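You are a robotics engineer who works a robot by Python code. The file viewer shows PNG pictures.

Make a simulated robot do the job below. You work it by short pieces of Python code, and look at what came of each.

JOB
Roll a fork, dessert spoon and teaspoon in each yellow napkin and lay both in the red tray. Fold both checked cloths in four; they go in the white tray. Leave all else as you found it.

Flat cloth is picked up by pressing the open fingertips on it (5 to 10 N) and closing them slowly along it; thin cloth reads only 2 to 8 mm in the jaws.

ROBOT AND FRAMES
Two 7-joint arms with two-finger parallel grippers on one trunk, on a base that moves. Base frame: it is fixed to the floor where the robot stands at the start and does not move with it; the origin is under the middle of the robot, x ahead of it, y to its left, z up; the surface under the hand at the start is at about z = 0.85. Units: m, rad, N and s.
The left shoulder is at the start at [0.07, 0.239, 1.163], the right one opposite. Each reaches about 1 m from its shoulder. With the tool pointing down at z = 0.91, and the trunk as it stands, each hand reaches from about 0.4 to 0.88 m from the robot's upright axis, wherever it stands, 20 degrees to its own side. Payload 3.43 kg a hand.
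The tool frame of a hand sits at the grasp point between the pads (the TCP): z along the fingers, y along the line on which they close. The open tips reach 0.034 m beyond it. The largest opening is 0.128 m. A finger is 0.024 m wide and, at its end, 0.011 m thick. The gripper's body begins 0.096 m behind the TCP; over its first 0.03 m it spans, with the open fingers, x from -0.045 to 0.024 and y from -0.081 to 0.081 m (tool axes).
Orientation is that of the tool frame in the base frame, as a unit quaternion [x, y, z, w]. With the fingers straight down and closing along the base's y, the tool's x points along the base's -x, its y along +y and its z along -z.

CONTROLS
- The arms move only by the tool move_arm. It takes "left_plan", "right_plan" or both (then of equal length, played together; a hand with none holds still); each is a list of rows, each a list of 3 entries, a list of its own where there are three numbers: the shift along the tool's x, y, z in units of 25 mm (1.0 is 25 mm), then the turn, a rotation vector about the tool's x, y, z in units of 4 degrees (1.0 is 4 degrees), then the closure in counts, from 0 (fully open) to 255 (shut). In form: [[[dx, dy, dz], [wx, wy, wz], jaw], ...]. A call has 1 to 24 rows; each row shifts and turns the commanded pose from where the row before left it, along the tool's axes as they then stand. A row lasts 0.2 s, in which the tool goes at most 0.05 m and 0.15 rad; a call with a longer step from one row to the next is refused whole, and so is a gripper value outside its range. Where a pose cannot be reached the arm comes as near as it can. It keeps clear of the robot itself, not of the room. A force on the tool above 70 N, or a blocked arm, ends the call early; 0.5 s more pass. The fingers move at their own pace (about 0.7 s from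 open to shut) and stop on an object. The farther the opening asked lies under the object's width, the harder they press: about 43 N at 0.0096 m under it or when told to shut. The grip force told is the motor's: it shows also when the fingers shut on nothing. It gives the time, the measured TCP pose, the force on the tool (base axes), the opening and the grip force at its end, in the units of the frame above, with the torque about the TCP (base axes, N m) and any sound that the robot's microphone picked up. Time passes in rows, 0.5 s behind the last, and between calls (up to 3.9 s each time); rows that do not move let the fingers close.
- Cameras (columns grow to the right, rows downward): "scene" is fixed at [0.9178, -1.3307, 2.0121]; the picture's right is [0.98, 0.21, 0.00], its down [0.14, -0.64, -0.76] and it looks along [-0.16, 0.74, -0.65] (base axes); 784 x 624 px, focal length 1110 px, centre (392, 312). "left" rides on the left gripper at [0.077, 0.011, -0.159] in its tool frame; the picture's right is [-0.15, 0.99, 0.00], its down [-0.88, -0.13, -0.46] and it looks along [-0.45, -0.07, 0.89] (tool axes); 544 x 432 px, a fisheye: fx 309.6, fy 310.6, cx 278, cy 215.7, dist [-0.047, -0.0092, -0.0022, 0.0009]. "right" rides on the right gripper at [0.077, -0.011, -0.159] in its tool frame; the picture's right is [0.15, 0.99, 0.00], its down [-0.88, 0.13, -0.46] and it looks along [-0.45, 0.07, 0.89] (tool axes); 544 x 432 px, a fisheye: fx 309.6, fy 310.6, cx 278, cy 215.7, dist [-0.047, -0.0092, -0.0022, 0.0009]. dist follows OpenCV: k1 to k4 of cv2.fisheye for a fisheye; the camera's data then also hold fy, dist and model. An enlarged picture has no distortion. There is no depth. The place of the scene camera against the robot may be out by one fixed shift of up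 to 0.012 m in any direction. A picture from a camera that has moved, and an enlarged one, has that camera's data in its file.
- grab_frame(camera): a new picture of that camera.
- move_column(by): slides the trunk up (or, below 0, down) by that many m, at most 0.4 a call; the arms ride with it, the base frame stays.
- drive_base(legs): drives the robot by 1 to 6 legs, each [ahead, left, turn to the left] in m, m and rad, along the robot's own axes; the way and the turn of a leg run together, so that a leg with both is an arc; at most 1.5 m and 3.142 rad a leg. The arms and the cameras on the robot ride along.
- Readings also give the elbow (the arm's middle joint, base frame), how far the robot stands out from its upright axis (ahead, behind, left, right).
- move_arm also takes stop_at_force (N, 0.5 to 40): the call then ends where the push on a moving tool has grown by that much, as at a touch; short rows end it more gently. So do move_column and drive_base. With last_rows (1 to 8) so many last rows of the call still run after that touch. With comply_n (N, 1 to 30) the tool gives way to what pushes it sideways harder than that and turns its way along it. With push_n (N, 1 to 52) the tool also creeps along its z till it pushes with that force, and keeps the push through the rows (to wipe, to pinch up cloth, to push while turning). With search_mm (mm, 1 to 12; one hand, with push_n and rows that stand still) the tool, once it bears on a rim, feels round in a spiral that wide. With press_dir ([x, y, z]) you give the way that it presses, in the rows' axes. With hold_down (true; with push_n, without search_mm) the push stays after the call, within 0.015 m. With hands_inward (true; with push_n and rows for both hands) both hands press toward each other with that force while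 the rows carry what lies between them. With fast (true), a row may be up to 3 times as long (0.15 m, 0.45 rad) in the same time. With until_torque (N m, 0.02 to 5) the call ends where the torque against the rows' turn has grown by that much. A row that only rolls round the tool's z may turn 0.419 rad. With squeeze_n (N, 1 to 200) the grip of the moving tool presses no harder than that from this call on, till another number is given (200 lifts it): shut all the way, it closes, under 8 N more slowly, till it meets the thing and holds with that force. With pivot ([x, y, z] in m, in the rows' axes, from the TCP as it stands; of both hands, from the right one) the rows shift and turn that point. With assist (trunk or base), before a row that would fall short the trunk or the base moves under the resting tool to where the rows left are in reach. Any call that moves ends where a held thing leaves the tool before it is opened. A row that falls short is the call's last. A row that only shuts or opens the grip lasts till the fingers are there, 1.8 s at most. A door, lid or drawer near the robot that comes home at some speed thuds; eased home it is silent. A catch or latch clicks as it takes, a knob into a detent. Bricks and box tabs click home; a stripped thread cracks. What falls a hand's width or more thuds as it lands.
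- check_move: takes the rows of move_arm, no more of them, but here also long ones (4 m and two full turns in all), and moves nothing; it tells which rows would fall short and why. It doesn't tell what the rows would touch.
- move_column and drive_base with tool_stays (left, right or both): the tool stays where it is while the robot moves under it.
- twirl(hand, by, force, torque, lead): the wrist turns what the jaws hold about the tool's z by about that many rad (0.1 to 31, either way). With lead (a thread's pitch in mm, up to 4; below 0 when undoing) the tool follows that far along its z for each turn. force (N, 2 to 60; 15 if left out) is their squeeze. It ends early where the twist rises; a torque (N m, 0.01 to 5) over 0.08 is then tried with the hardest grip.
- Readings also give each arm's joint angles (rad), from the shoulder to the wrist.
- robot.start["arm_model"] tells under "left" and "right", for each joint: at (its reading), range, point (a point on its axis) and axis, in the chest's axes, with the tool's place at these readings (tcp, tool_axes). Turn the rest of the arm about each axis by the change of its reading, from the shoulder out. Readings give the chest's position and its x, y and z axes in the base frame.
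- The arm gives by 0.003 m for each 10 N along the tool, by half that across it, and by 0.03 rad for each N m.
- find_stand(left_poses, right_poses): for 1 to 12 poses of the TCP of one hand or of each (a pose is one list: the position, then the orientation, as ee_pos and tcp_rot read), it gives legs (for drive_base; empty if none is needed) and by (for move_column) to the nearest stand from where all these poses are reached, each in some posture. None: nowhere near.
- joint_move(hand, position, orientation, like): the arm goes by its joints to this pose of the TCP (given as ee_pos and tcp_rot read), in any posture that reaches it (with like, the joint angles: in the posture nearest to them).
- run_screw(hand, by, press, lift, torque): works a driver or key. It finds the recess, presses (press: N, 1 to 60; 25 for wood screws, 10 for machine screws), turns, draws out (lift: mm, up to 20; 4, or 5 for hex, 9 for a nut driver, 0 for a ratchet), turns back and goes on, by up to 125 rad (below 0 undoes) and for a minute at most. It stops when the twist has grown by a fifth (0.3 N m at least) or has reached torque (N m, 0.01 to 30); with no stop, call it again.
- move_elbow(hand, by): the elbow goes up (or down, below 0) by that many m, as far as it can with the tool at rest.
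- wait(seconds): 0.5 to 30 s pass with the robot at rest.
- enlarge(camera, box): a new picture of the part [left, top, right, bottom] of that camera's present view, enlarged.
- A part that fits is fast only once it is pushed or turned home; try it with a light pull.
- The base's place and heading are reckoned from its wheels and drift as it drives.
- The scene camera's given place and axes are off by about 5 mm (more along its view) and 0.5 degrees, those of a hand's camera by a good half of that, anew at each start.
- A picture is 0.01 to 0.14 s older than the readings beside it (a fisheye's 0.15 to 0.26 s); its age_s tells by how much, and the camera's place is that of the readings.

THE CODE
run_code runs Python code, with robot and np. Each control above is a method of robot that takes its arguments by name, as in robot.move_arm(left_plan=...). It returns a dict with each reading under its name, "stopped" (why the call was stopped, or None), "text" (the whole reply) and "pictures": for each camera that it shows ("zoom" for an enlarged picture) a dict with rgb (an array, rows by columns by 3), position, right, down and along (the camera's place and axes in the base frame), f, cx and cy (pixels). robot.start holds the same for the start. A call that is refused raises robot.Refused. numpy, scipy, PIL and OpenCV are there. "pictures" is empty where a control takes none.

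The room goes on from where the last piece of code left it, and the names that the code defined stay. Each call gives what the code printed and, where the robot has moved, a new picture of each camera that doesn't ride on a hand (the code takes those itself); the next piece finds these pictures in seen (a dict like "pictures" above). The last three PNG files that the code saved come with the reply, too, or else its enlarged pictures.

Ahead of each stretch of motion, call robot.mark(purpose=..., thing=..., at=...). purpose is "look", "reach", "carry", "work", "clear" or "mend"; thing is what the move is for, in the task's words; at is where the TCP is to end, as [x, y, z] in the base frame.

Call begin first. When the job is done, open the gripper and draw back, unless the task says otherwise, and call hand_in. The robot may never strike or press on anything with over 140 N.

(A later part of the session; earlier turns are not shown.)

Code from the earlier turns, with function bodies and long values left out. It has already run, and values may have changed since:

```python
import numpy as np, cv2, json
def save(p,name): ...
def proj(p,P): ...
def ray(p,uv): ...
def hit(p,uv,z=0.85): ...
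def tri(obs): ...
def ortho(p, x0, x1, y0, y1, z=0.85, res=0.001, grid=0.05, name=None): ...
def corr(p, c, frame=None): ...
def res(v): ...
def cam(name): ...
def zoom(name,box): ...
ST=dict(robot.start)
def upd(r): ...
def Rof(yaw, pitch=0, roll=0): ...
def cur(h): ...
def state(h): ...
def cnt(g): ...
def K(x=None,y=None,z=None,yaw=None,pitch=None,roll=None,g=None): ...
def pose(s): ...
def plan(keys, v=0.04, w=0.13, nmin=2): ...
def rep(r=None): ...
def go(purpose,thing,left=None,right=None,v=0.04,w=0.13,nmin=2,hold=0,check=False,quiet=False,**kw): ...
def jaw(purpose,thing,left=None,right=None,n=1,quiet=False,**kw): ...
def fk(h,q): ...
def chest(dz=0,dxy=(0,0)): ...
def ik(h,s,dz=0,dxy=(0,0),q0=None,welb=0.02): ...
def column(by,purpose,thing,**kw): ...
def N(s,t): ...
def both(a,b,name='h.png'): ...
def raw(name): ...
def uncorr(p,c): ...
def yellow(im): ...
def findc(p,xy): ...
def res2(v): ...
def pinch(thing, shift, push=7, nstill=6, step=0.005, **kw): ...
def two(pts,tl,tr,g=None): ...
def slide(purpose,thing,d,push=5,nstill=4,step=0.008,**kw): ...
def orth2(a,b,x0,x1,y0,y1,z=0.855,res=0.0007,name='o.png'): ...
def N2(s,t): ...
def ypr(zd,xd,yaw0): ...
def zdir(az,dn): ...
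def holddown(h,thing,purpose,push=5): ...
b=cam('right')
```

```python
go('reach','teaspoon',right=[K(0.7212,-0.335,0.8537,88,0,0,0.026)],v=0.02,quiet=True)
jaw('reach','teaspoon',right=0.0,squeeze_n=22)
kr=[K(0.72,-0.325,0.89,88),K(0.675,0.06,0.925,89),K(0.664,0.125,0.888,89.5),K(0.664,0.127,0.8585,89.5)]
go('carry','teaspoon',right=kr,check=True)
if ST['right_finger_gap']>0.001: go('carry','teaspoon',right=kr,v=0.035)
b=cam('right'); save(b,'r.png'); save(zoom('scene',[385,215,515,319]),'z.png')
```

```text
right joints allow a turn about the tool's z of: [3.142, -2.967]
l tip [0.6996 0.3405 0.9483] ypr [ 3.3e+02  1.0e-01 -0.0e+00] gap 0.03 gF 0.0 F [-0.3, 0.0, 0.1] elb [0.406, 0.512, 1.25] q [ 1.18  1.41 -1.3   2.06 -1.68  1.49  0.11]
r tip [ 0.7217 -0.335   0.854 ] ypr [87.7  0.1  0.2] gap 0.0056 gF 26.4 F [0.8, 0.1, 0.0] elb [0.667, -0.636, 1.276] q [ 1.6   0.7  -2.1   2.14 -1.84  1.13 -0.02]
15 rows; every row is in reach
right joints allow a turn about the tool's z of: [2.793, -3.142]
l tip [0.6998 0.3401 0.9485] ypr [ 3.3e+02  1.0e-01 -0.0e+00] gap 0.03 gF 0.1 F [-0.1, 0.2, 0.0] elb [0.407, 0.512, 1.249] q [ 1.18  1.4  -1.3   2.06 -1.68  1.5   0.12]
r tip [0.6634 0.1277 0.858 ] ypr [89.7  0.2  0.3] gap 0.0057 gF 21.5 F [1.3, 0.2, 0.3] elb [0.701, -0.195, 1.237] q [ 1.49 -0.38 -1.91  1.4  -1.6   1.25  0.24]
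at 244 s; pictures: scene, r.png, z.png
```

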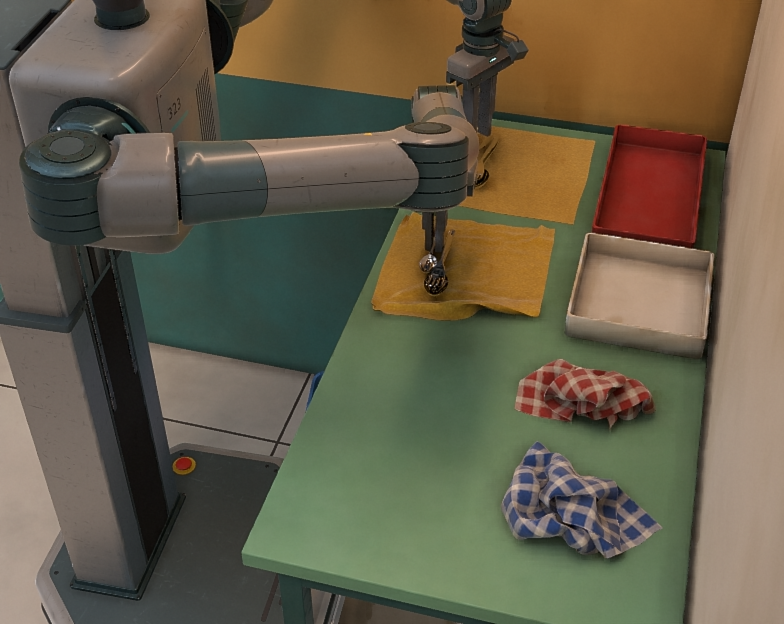

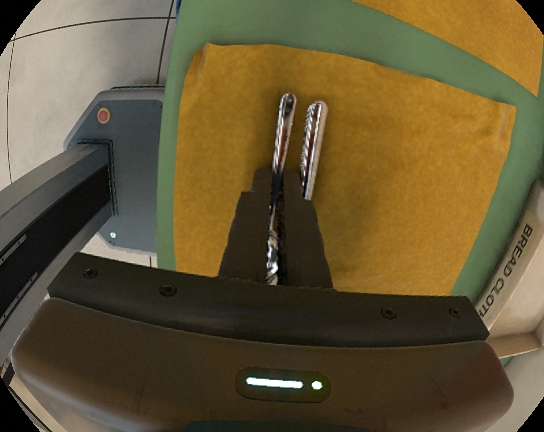

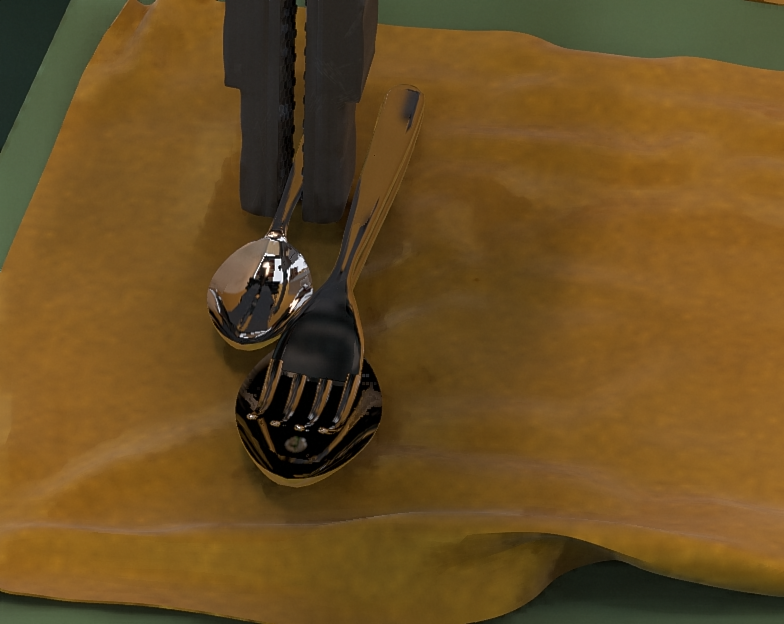

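```python
go('clear','teaspoon',right=[K(0.6605,0.1275,0.8585,g=0.013)],nmin=2,quiet=True)
kl=[K(0.70,0.335,0.95,332,0,0,0.03),K(0.64,0.26,0.92,352),K(0.606,0.203,0.885,358,0,0,0.028)]
kr=[K(0.658,0.122,0.895,87,0,0,0.02),K(0.62,0.0,0.92,25,0,0,0.028),K(0.604,-0.03,0.885,0,0,0,0.028)]
go('reach','yellow napkin',left=kl,right=kr,check=True)
go('reach','yellow napkin',left=kl,right=kr,w=0.14)
a=cam('left'); b=cam('right'); both(a,b)
orth2(a,b,0.56,0.76,-0.08,0.26,z=0.853,res=0.0005)
```

```text
14 rows; every row is in reach
left joints allow a turn about the tool's z of: [4.189, -1.92] | right joints allow a turn about the tool's z of: [0.873, -5.061]
l tip [0.6055 0.2027 0.885 ] ypr [3.579e+02 2.000e-01 1.000e-01] gap 0.027 gF 0.0 F [-0.1, 0.2, 0.3] elb [0.444, 0.496, 1.204] q [ 1.02  1.28 -1.4   2.46 -1.95  1.47  1.14]
r tip [ 0.6031 -0.0306  0.8842] ypr [-0.1  0.   0.3] gap 0.0287 gF 0.0 F [0.2, -0.6, 0.1] elb [0.743, -0.319, 1.269] q [ 1.57 -0.07 -1.93  2.03 -1.74  1.24  2.14]
at 248 s; pictures: scene, h.png, o.png
```

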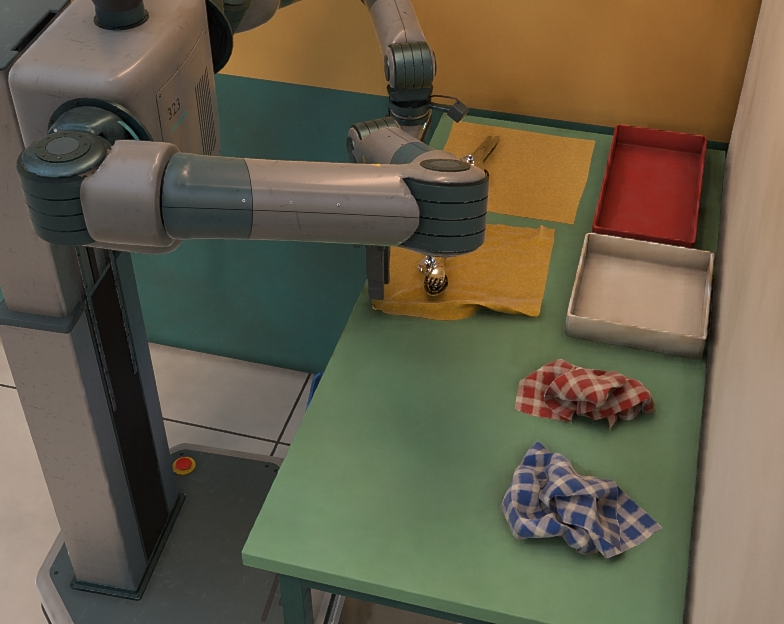

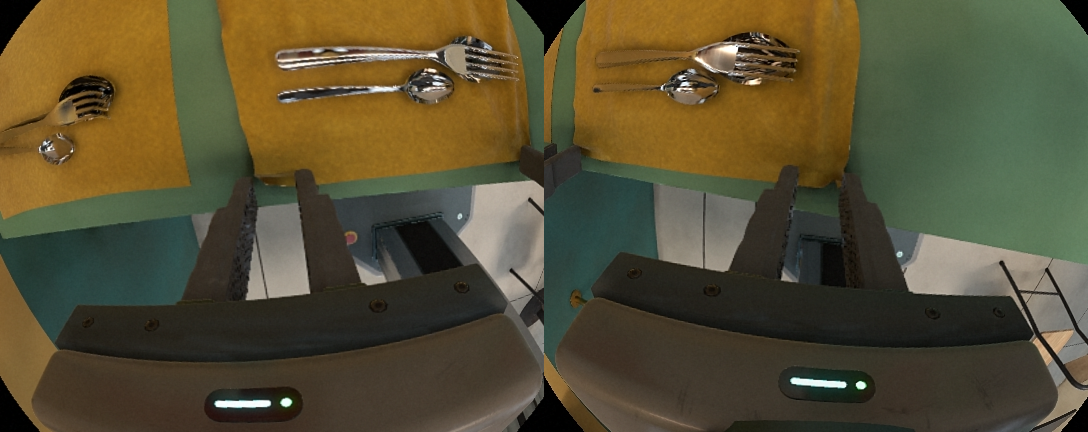

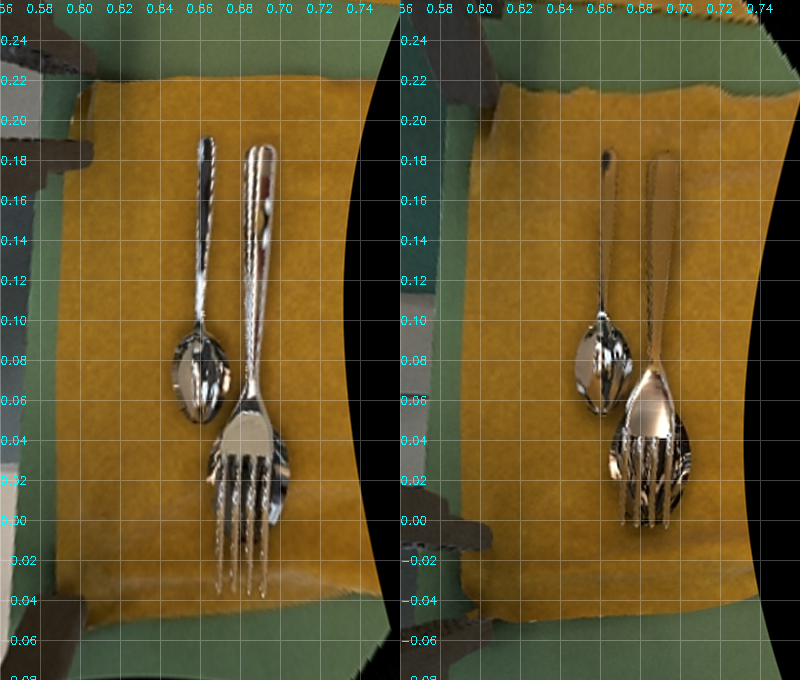

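```python
go('reach','yellow napkin',left=[K(0.606,0.201,0.857,358,0,0,0.028)],right=[K(0.602,-0.029,0.857,0,0,0,0.028)],v=0.015,quiet=True)
pinch('yellow napkin',{'left':(0,-0.009),'right':(0,0.009)},nstill=7,step=0.004,squeeze_n=200)
a=cam('left'); b=cam('right')
both(zoom('left',[190,70,370,250]),zoom('right',[190,70,370,250]),'hz.png')
```

```text
left joints allow a turn about the tool's z of: [4.189, -1.92] | right joints allow a turn about the tool's z of: [0.873, -5.061]
l tip [0.6064 0.1926 0.8511] ypr [357.9  -0.    0. ] gap 0.0017 gF 43.0 F [0.0, 2.6, 8.2] elb [0.454, 0.488, 1.183] q [ 0.96  1.23 -1.43  2.42 -2.04  1.44  1.16]
r tip [ 0.6019 -0.0201  0.8513] ypr [ 0.3 -0.2 -0.7] gap 0.0015 gF 43.0 F [0.0, -2.0, 7.3] elb [0.738, -0.303, 1.2419] q [ 1.51 -0.11 -1.97  1.96 -1.78  1.24  2.12]
at 252 s; pictures: scene, hz.png
```

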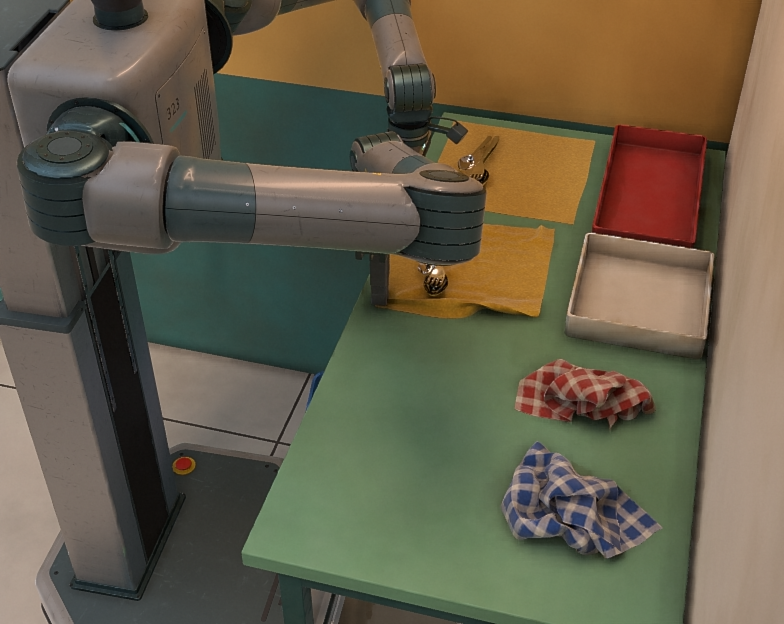

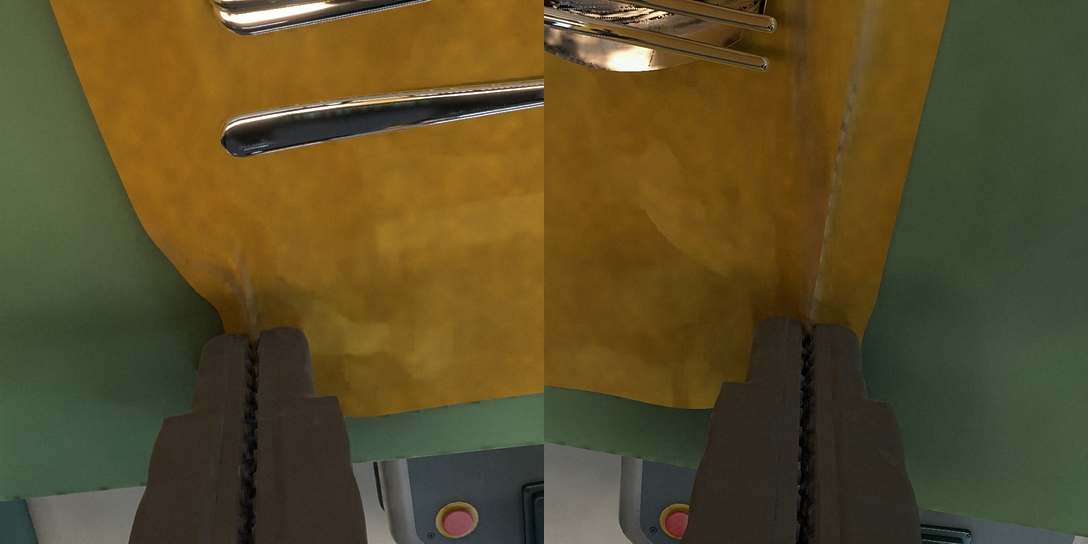

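```python
kl=[K(0.613,0.193,0.876,358,-6),K(0.645,0.193,0.898,358,-22),K(0.688,0.193,0.894,358,-38),K(0.712,0.193,0.878,358,-48)]
kr=[K(0.609,-0.021,0.878,0,-6),K(0.643,-0.021,0.902,0,-22),K(0.686,-0.021,0.90,0,-38),K(0.710,-0.021,0.886,0,-48)]
go('work','yellow napkin',left=kl,right=kr,v=0.016,w=0.08,check=True)
go('work','yellow napkin',left=kl,right=kr,v=0.016,w=0.08)
a=cam('left'); b=cam('right'); both(a,b)
both(zoom('left',[200,80,544,240]),zoom('right',[0,80,350,240]),'hz.png')
save(zoom('scene',[400,230,540,341]),'z.png')
```

```text
13 rows; every row is in reach
left joints allow a turn about the tool's z of: [3.491, -2.618] | right joints allow a turn about the tool's z of: [2.269, -4.014]
l tip [0.7121 0.1928 0.8751] ypr [ 3.578e+02 -4.810e+01 -1.000e-01] gap 0.0017 gF 43.0 F [0.4, -0.7, -1.4] elb [0.641, 0.356, 1.186] q [ 1.31  0.72 -1.74  1.35 -1.2   1.87  0.6 ]
r tip [ 0.7102 -0.0207  0.8846] ypr [  0.2 -47.6  -0.3] gap 0.0015 gF 42.8 F [-0.6, 0.6, 0.7] elb [0.72, -0.289, 1.161] q [ 1.3  -0.14 -1.73  0.88 -1.    1.74  1.02]
at 255 s; pictures: scene, h.png, hz.png, z.png
```

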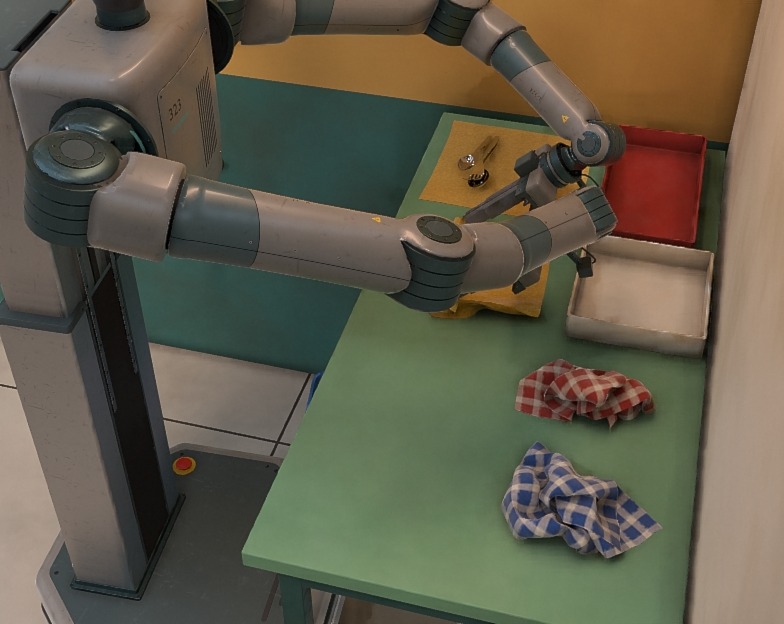

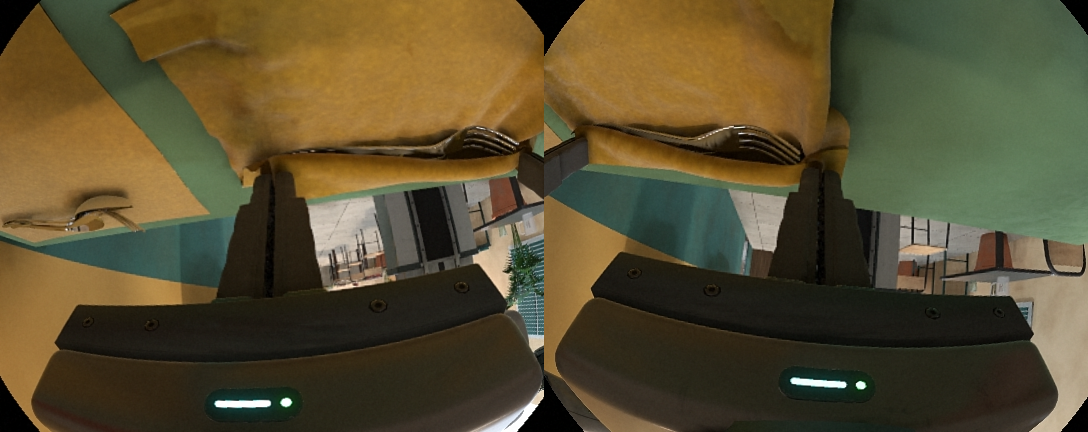

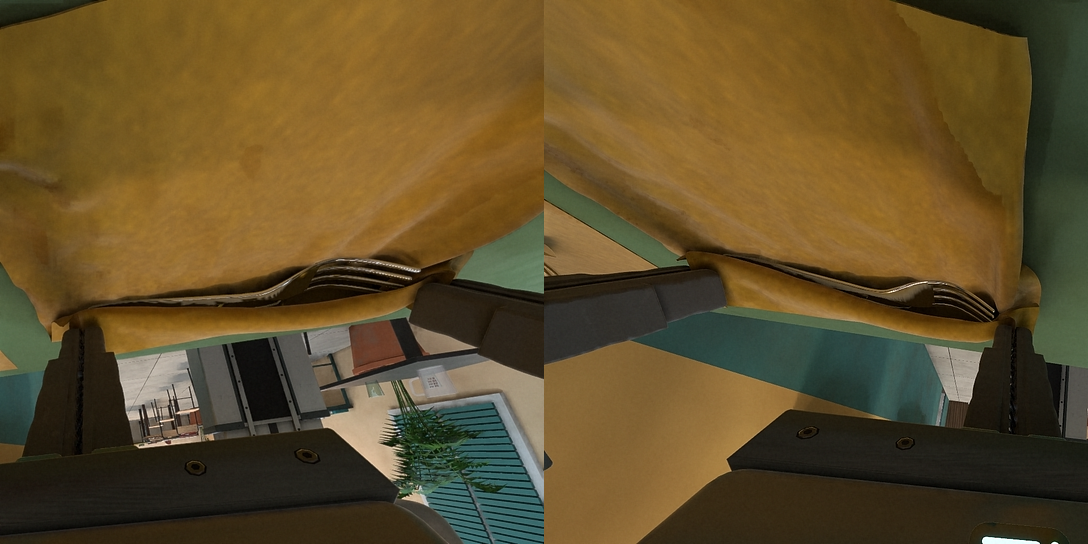

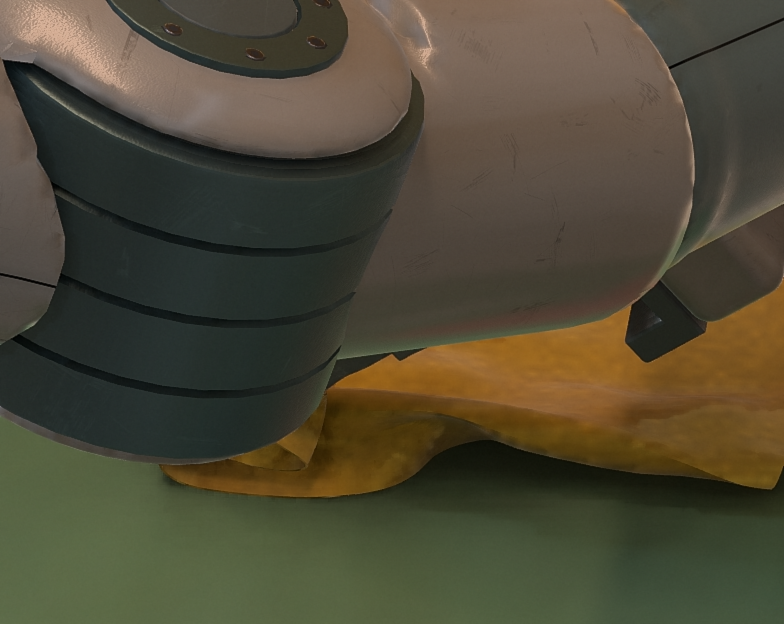

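```python
zl=zoom('left',[200,80,544,240]); zr_=zoom('right',[0,80,350,240])
print('tine',*[np.round(x,4) for x in tri([(zl,(419,270)),(zr_,(997-544,313))])])
print('head bottom',np.round(hit(zr_,(935-544,281),0.853),3),np.round(hit(zl,(335,258),0.853),3),'handle',np.round(hit(zl,(110,304),0.853),3))
print('fold',np.round(hit(zl,(50,328),0.853),3),np.round(hit(zr_,(1040-544,310),0.853),3))
```

```text
tine [ 0.724  -0.0083  0.8696] [0.0001 0.0001]
head bottom [0.726 0.037 0.853] [0.725 0.034 0.853] handle [0.719 0.172 0.853]
fold [0.698 0.218 0.853] [ 0.706 -0.041  0.853]
at 255 s; pictures: 368_zoom.png, 369_zoom.png
```

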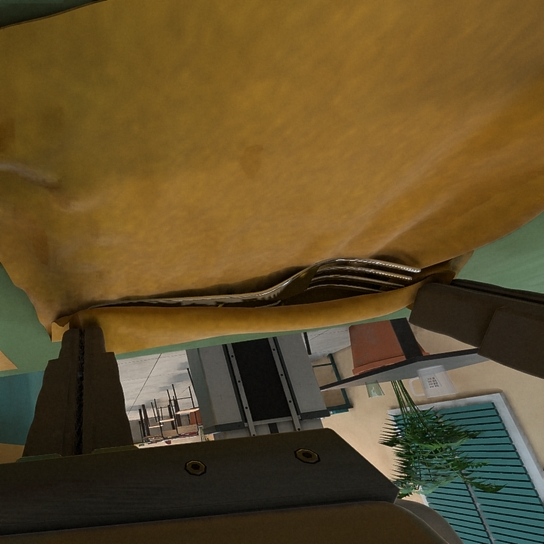

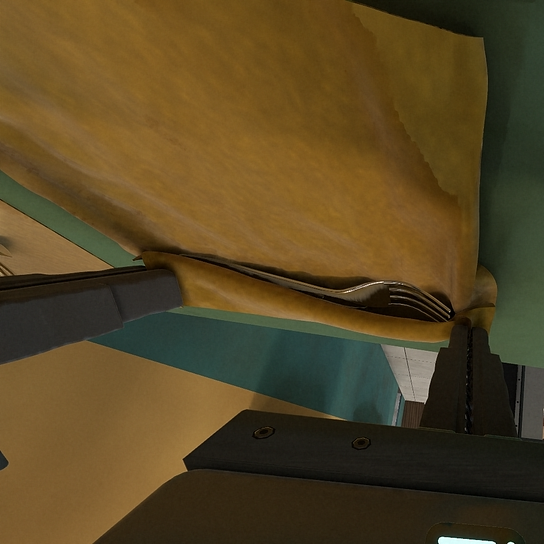

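```python
go('work','yellow napkin',left=[K(0.724,0.193,0.874,358,-48),K(0.731,0.193,0.867,358,-47)],right=[K(0.724,-0.022,0.882,0,-47),K(0.733,-0.022,0.873,0,-46)],v=0.008,quiet=True)
go('clear','yellow napkin',left=[K(0.733,0.194,0.867,g=0.024)],right=[K(0.735,-0.023,0.872,g=0.024)],nmin=4,quiet=True)
go('reach','yellow napkin',left=[K(0.768,0.198,0.882,358,-36,0,0.028),K(0.83,0.21,0.912,358,-5)],right=[K(0.768,-0.02,0.888,0,-36,0,0.028),K(0.825,0.005,0.912,0,-5)],v=0.025,w=0.1)
a=cam('left'); b=cam('right'); both(a,b)
orth2(a,b,0.62,0.92,-0.09,0.28,z=0.853,res=0.0007)
save(zoom('scene',[390,210,570,353]),'z.png')
```

```text
left joints allow a turn about the tool's z of: [3.665, -2.269] | right joints allow a turn about the tool's z of: [1.745, -4.189]
l tip [0.83   0.2104 0.913 ] ypr [ 3.581e+02 -4.800e+00  3.000e-01] gap 0.0277 gF 0.0 F [-0.3, -0.3, 0.0] elb [0.596, 0.418, 1.267] q [ 1.56  0.92 -1.8   1.72 -1.56  1.39  0.75]
r tip [0.825  0.0037 0.9128] ypr [-0.2 -4.9  0.1] gap 0.0281 gF 0.1 F [-0.1, 0.0, 0.2] elb [0.741, -0.311, 1.268] q [ 1.57 -0.09 -1.84  1.26 -1.41  1.33  1.34]
at 261 s; pictures: scene, h.png, o.png, z.png
```

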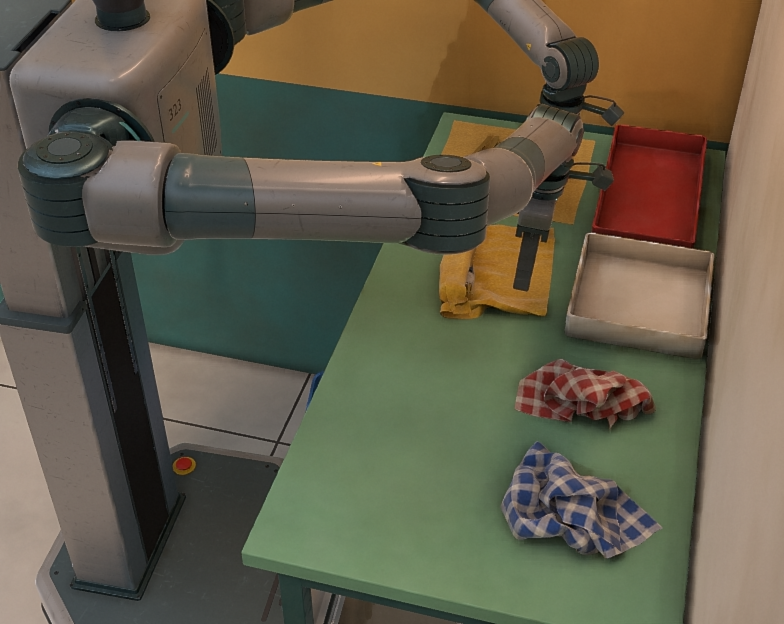

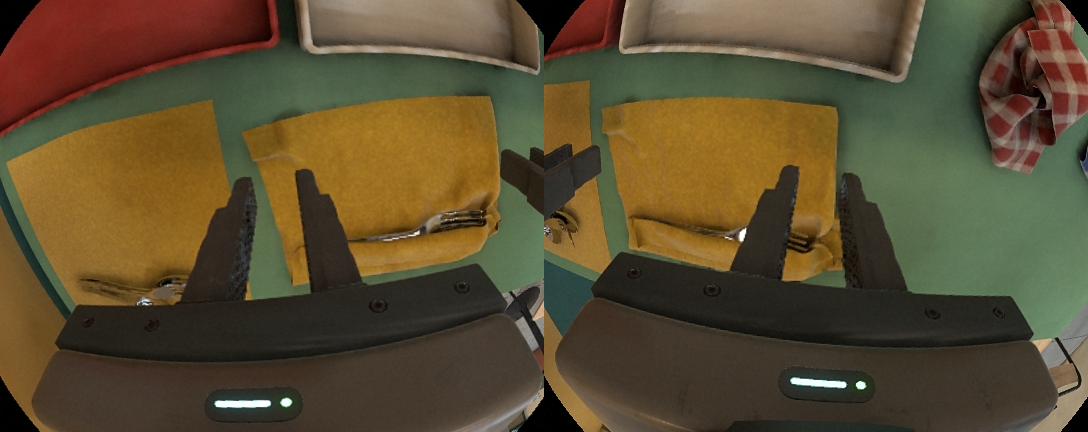

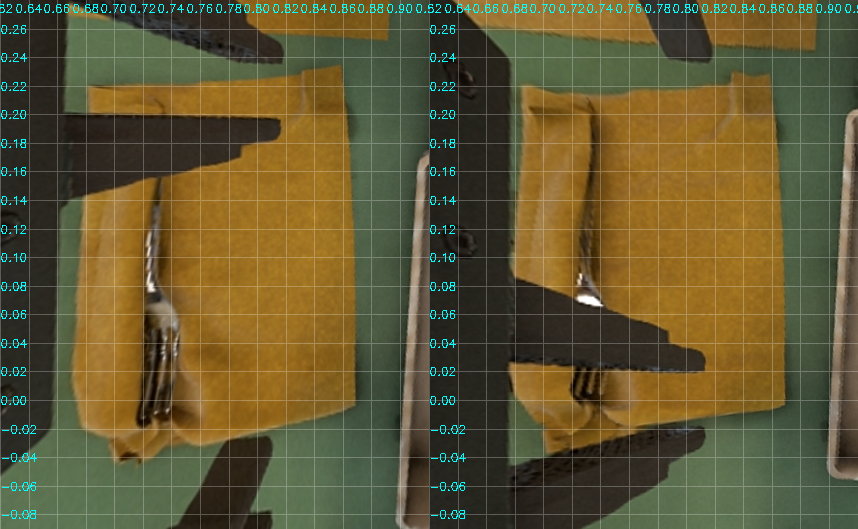

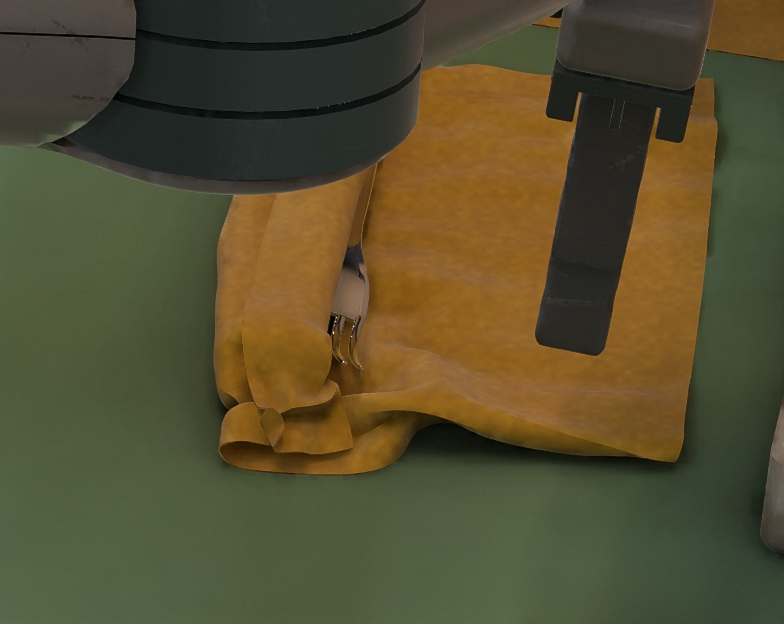

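```python
zs=zoom('scene',[420,235,510,325]); save(zs,'z.png')
zl=zoom('left',[280,190,510,300]); zr_=zoom('right',[70,190,300,300]); both(zl,zr_,'hz.png')
```

```text
at 261 s; pictures: z.png, hz.png
```

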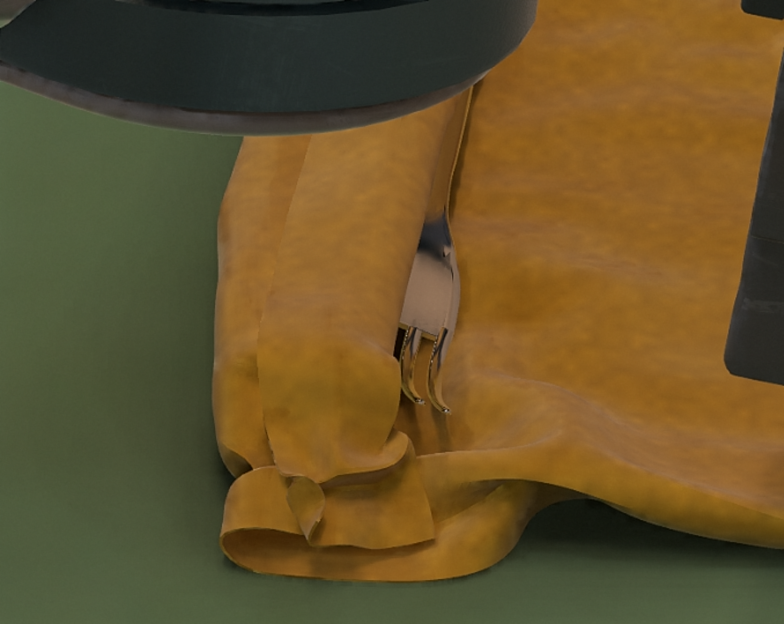

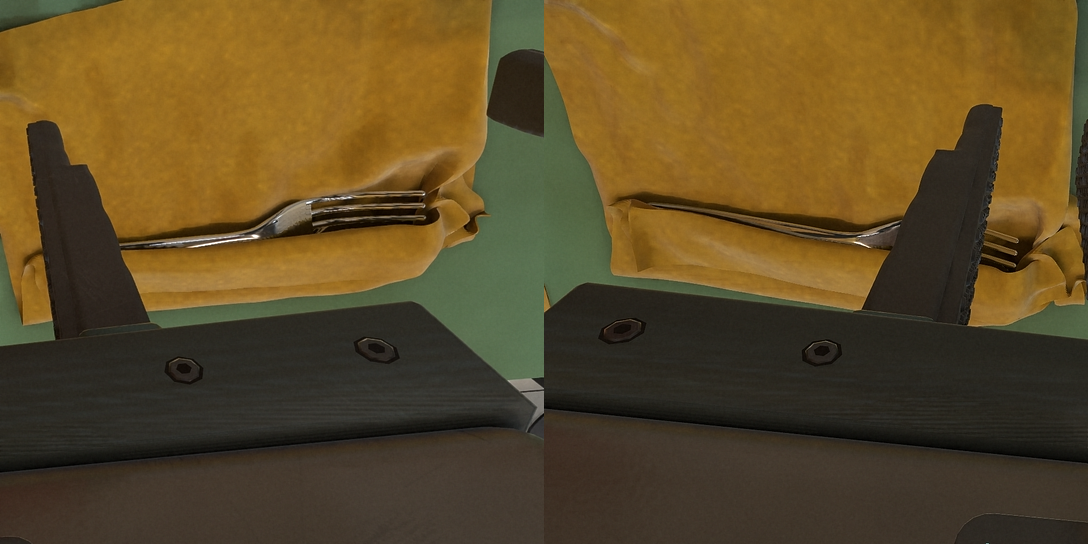

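```python
def linetri(p1,pts1,p2,pts2):
    # points on a curve in view 1 against a polyline in view 2
    out=[]; P2=np.array(pts2,float)
    for u in pts1:
        best=None
        for z_ in np.arange(0.85,0.91,0.0005):
            X=hit(p1,u,z_); q=proj(p2,X)
            d=min(np.linalg.norm(q-(A_+np.clip((q-A_)@(B_-A_)/((B_-A_)@(B_-A_)),0,1)*(B_-A_))) for A_,B_ in zip(P2[:-1],P2[1:]))
            if best is None or d<best[0]: best=(d,X)
        out.append(np.r_[best[1],best[0]])
    return np.round(out,4)
print('fold',linetri(zs,[(400,380),(401,320),(415,250),(430,180),(441,125)],zl,[(130,251),(200,247),(260,240),(320,232),(380,225),(430,224)]))
print('free edge',linetri(zs,[(263,410),(260,320),(280,240),(305,160)],zr_,[(95,268),(170,280),(250,289),(320,296),(430,310)]))
```

```text
fold [[7.3970e-01 5.2000e-03 8.7700e-01 8.2921e+00]
 [7.3600e-01 3.0300e-02 8.7400e-01 1.7760e-01]
 [7.3470e-01 6.0200e-02 8.7100e-01 1.6080e-01]
 [7.3380e-01 8.9600e-02 8.6900e-01 1.1520e-01]
 [7.3270e-01 1.1430e-01 8.6650e-01 2.0370e-01]]
free edge [[7.06600e-01 1.60000e-02 8.53500e-01 2.79162e+01]
 [7.03200e-01 2.91000e-02 8.69500e-01 1.55400e-01]
 [7.02500e-01 6.12000e-02 8.68000e-01 1.46400e-01]
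 [7.03200e-01 9.18000e-02 8.68500e-01 2.79000e-02]]
at 261 s; pictures: none, as the robot has not moved
```

```python
go('work','yellow napkin',left=[K(0.74,0.192,0.905,358,0,0,0.10),K(0.712,0.19,0.885),K(0.712,0.19,0.8655)],right=[K(0.738,0.01,0.908,0,0,0,0.06),K(0.712,0.01,0.89),K(0.712,0.01,0.8725)],v=0.025,quiet=True)
go('work','yellow napkin',left=[K(0.745,0.19,0.8645),K(0.77,0.19,0.860),K(0.79,0.195,0.862),K(0.83,0.21,0.905,g=0.05)],right=[K(0.745,0.01,0.872),K(0.77,0.01,0.866),K(0.79,0.01,0.868),K(0.83,0.015,0.905,g=0.035)],v=0.009)
a=cam('left'); b=cam('right'); both(a,b)
orth2(a,b,0.62,0.92,-0.09,0.28,z=0.853,res=0.0007)
save(zoom('scene',[390,210,570,353]),'z.png')
```

```text
left joints allow a turn about the tool's z of: [3.665, -2.094] | right joints allow a turn about the tool's z of: [1.571, -4.363]
l tip [0.83   0.21   0.9052] ypr [ 3.581e+02  1.000e-01 -3.000e-01] gap 0.0505 gF 0.0 F [-0.2, -0.1, 0.1] elb [0.582, 0.429, 1.265] q [ 1.55  0.96 -1.81  1.79 -1.65  1.31  0.8 ]
r tip [0.8301 0.0156 0.9048] ypr [-0.1 -0.3 -0.1] gap 0.0349 gF 0.1 F [-0.1, 0.1, 0.4] elb [0.739, -0.299, 1.272] q [ 1.58 -0.12 -1.88  1.29 -1.48  1.28  1.4 ]
at 268 s; pictures: scene, h.png, o.png, z.png
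```

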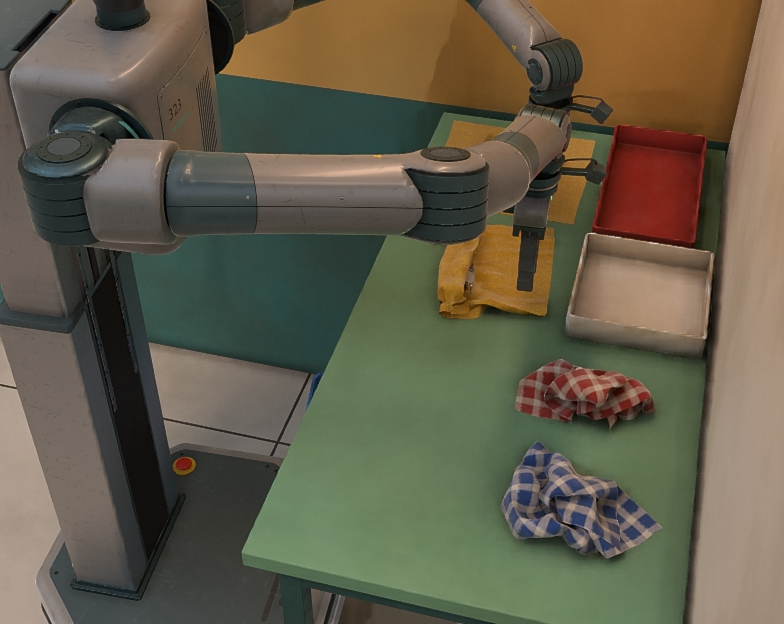

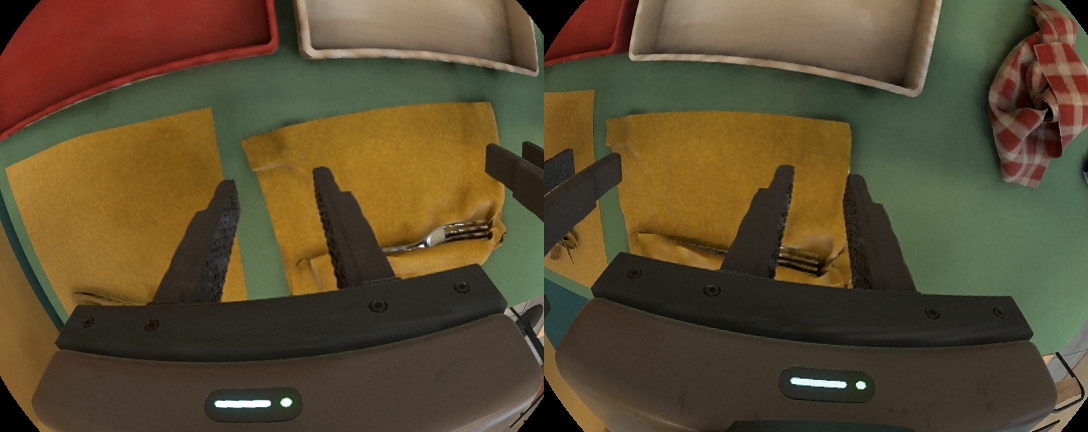

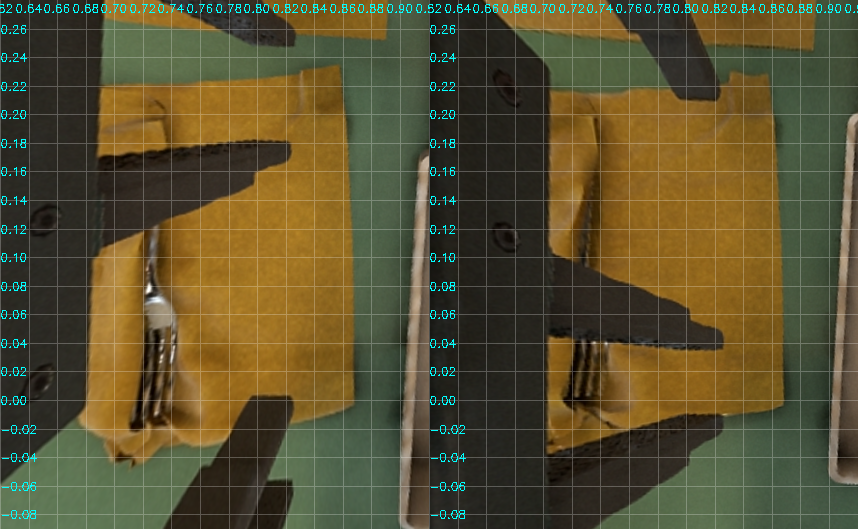

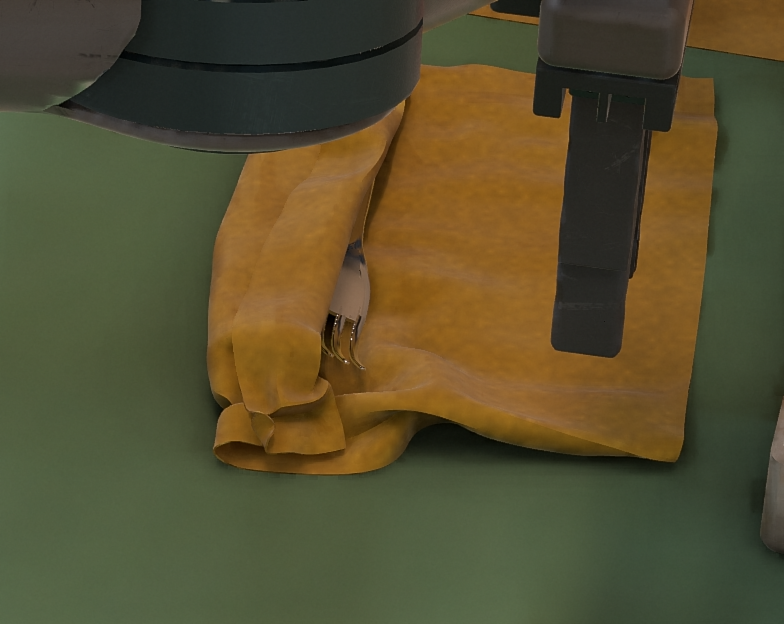

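```python
go('reach','yellow napkin',left=[K(0.860,0.214,0.88,361,0,0,0.027),K(0.8615,0.214,0.857)],right=[K(0.868,0.015,0.88,0,0,0,0.027),K(0.8695,0.015,0.858)],v=0.02,quiet=True)
pinch('yellow napkin',{'left':(0,-0.012),'right':(0,0.004)},nstill=7,step=0.004)
both(zoom('left',[190,100,370,280]),zoom('right',[190,100,370,280]),'hz.png')
```

```text
left joints allow a turn about the tool's z of: [3.665, -2.094] | right joints allow a turn about the tool's z of: [1.745, -4.189]
l tip [0.8618 0.2019 0.851 ] ypr [ 3.611e+02 -0.000e+00  1.000e-01] gap 0.0015 gF 42.9 F [-0.4, 2.4, 7.5] elb [0.611, 0.401, 1.238] q [ 1.46  0.86 -1.83  1.63 -1.67  1.23  0.81]
r tip [0.8699 0.0198 0.8517] ypr [0.2 0.2 0.1] gap 0.0015 gF 43.4 F [-0.7, -1.2, 6.7] elb [0.73, -0.275, 1.228] q [ 1.48 -0.18 -1.9   1.05 -1.5   1.24  1.24]
at 272 s; pictures: scene, hz.png
```

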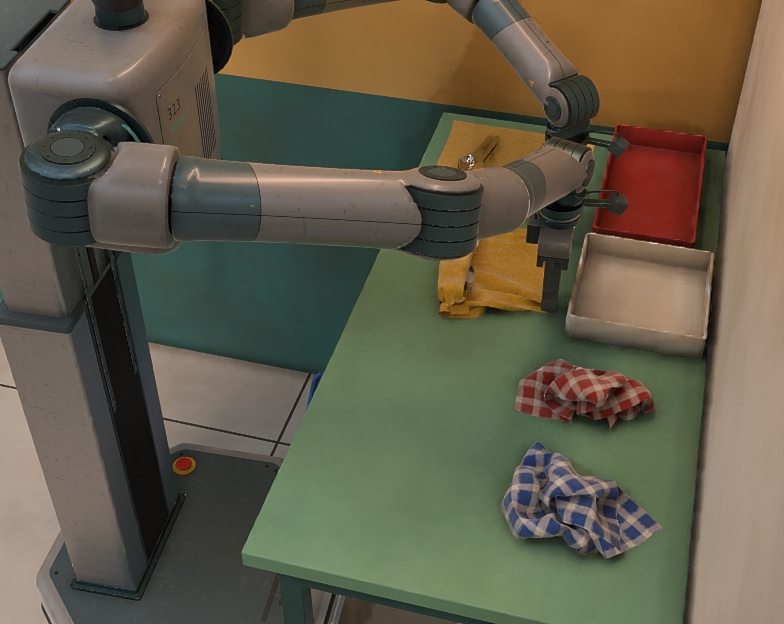

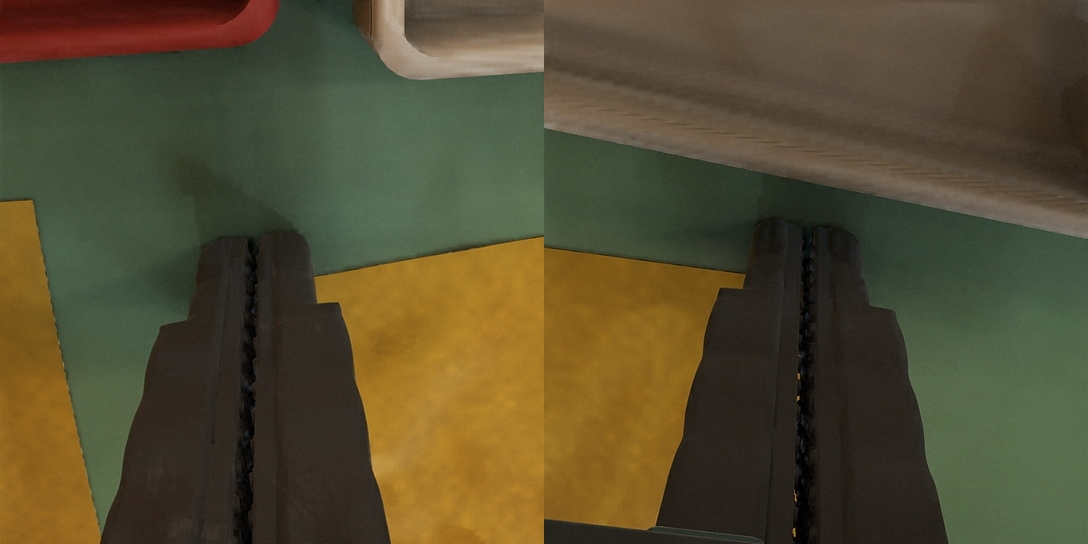

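```python
P=[(0.846,0.893,2),(0.806,0.936,6),(0.742,0.955,10),(0.685,0.94,13),(0.655,0.905,14),(0.648,0.874,13)]
kl=[K(x,0.202-0.002*i,z,361,p) for i,(x,z,p) in enumerate(P)]
kr=[K(x+0.007-0.0014*i,0.0195-0.0022*i,z,0,p) for i,(x,z,p) in enumerate(P)]
go('work','yellow napkin',left=kl,right=kr,check=True,v=0.02,w=0.08)
go('work','yellow napkin',left=kl,right=kr,v=0.02,w=0.08)
a=cam('left'); b=cam('right'); both(a,b)
save(zoom('scene',[380,210,540,337]),'z.png')
```

```text
18 rows; every row is in reach
left joints allow a turn about the tool's z of: [4.538, -1.745] | right joints allow a turn about the tool's z of: [1.222, -2.967]
l tip [0.647  0.1931 0.8711] ypr [360.8  13.    0.4] gap 0.0015 gF 43.4 F [-0.1, 0.5, 0.8] elb [0.472, 0.491, 1.239] q [ 1.39  1.24 -1.93  2.49 -2.27  1.26  1.39]
r tip [0.6481 0.0088 0.8708] ypr [ 0.  13.3  0. ] gap 0.0015 gF 43.3 F [0.4, -1.0, 0.8] elb [0.729, -0.259, 1.286] q [ 1.62 -0.22 -2.02  1.94 -1.9   1.26  2.26]
at 276 s; pictures: scene, h.png, z.png
```

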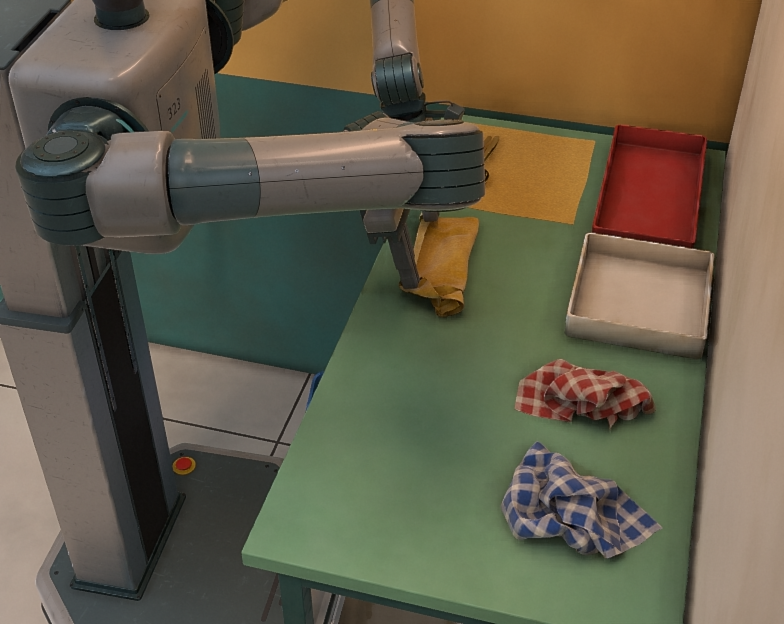

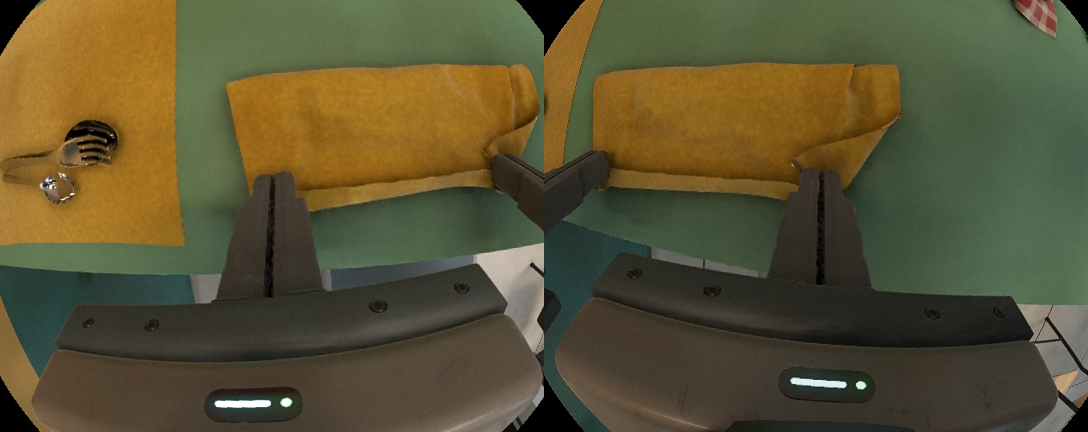

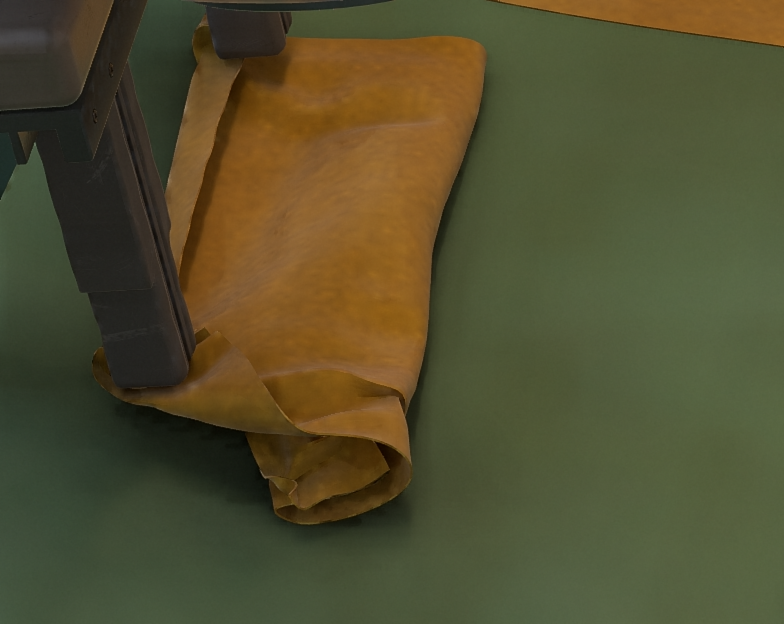

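```python
go('clear','yellow napkin',left=[K(0.646,0.194,0.868,361,12,g=0.022)],right=[K(0.646,0.008,0.868,0,12,g=0.022)],nmin=3,quiet=True)
go('clear','yellow napkin',left=[K(0.624,0.197,0.873,361,5,g=0.028),K(0.62,0.205,0.905,358,0)],right=[K(0.624,0.004,0.873,0,5,g=0.028),K(0.62,-0.01,0.905,0,0)],v=0.015,w=0.08)
a=cam('left'); b=cam('right'); both(a,b)
orth2(a,b,0.58,0.78,-0.09,0.28,z=0.86,res=0.0006)
save(zoom('scene',[380,210,540,337]),'z.png')
```

```text
left joints allow a turn about the tool's z of: [4.189, -1.745] | right joints allow a turn about the tool's z of: [0.873, -5.061]
l tip [0.6203 0.2054 0.9053] ypr [ 3.581e+02 -3.000e-01 -1.000e-01] gap 0.0286 gF 0.1 F [-0.2, 0.3, -0.1] elb [0.468, 0.494, 1.261] q [ 1.52  1.26 -1.89  2.43 -1.86  1.35  1.16]
r tip [ 0.62   -0.0101  0.9055] ypr [ 0.  -0.1  0.2] gap 0.0286 gF 0.0 F [0.0, 0.3, 0.9] elb [0.74, -0.306, 1.296] q [ 1.64 -0.11 -1.92  1.96 -1.65  1.21  2.08]
at 279 s; pictures: scene, h.png, o.png, z.png
```

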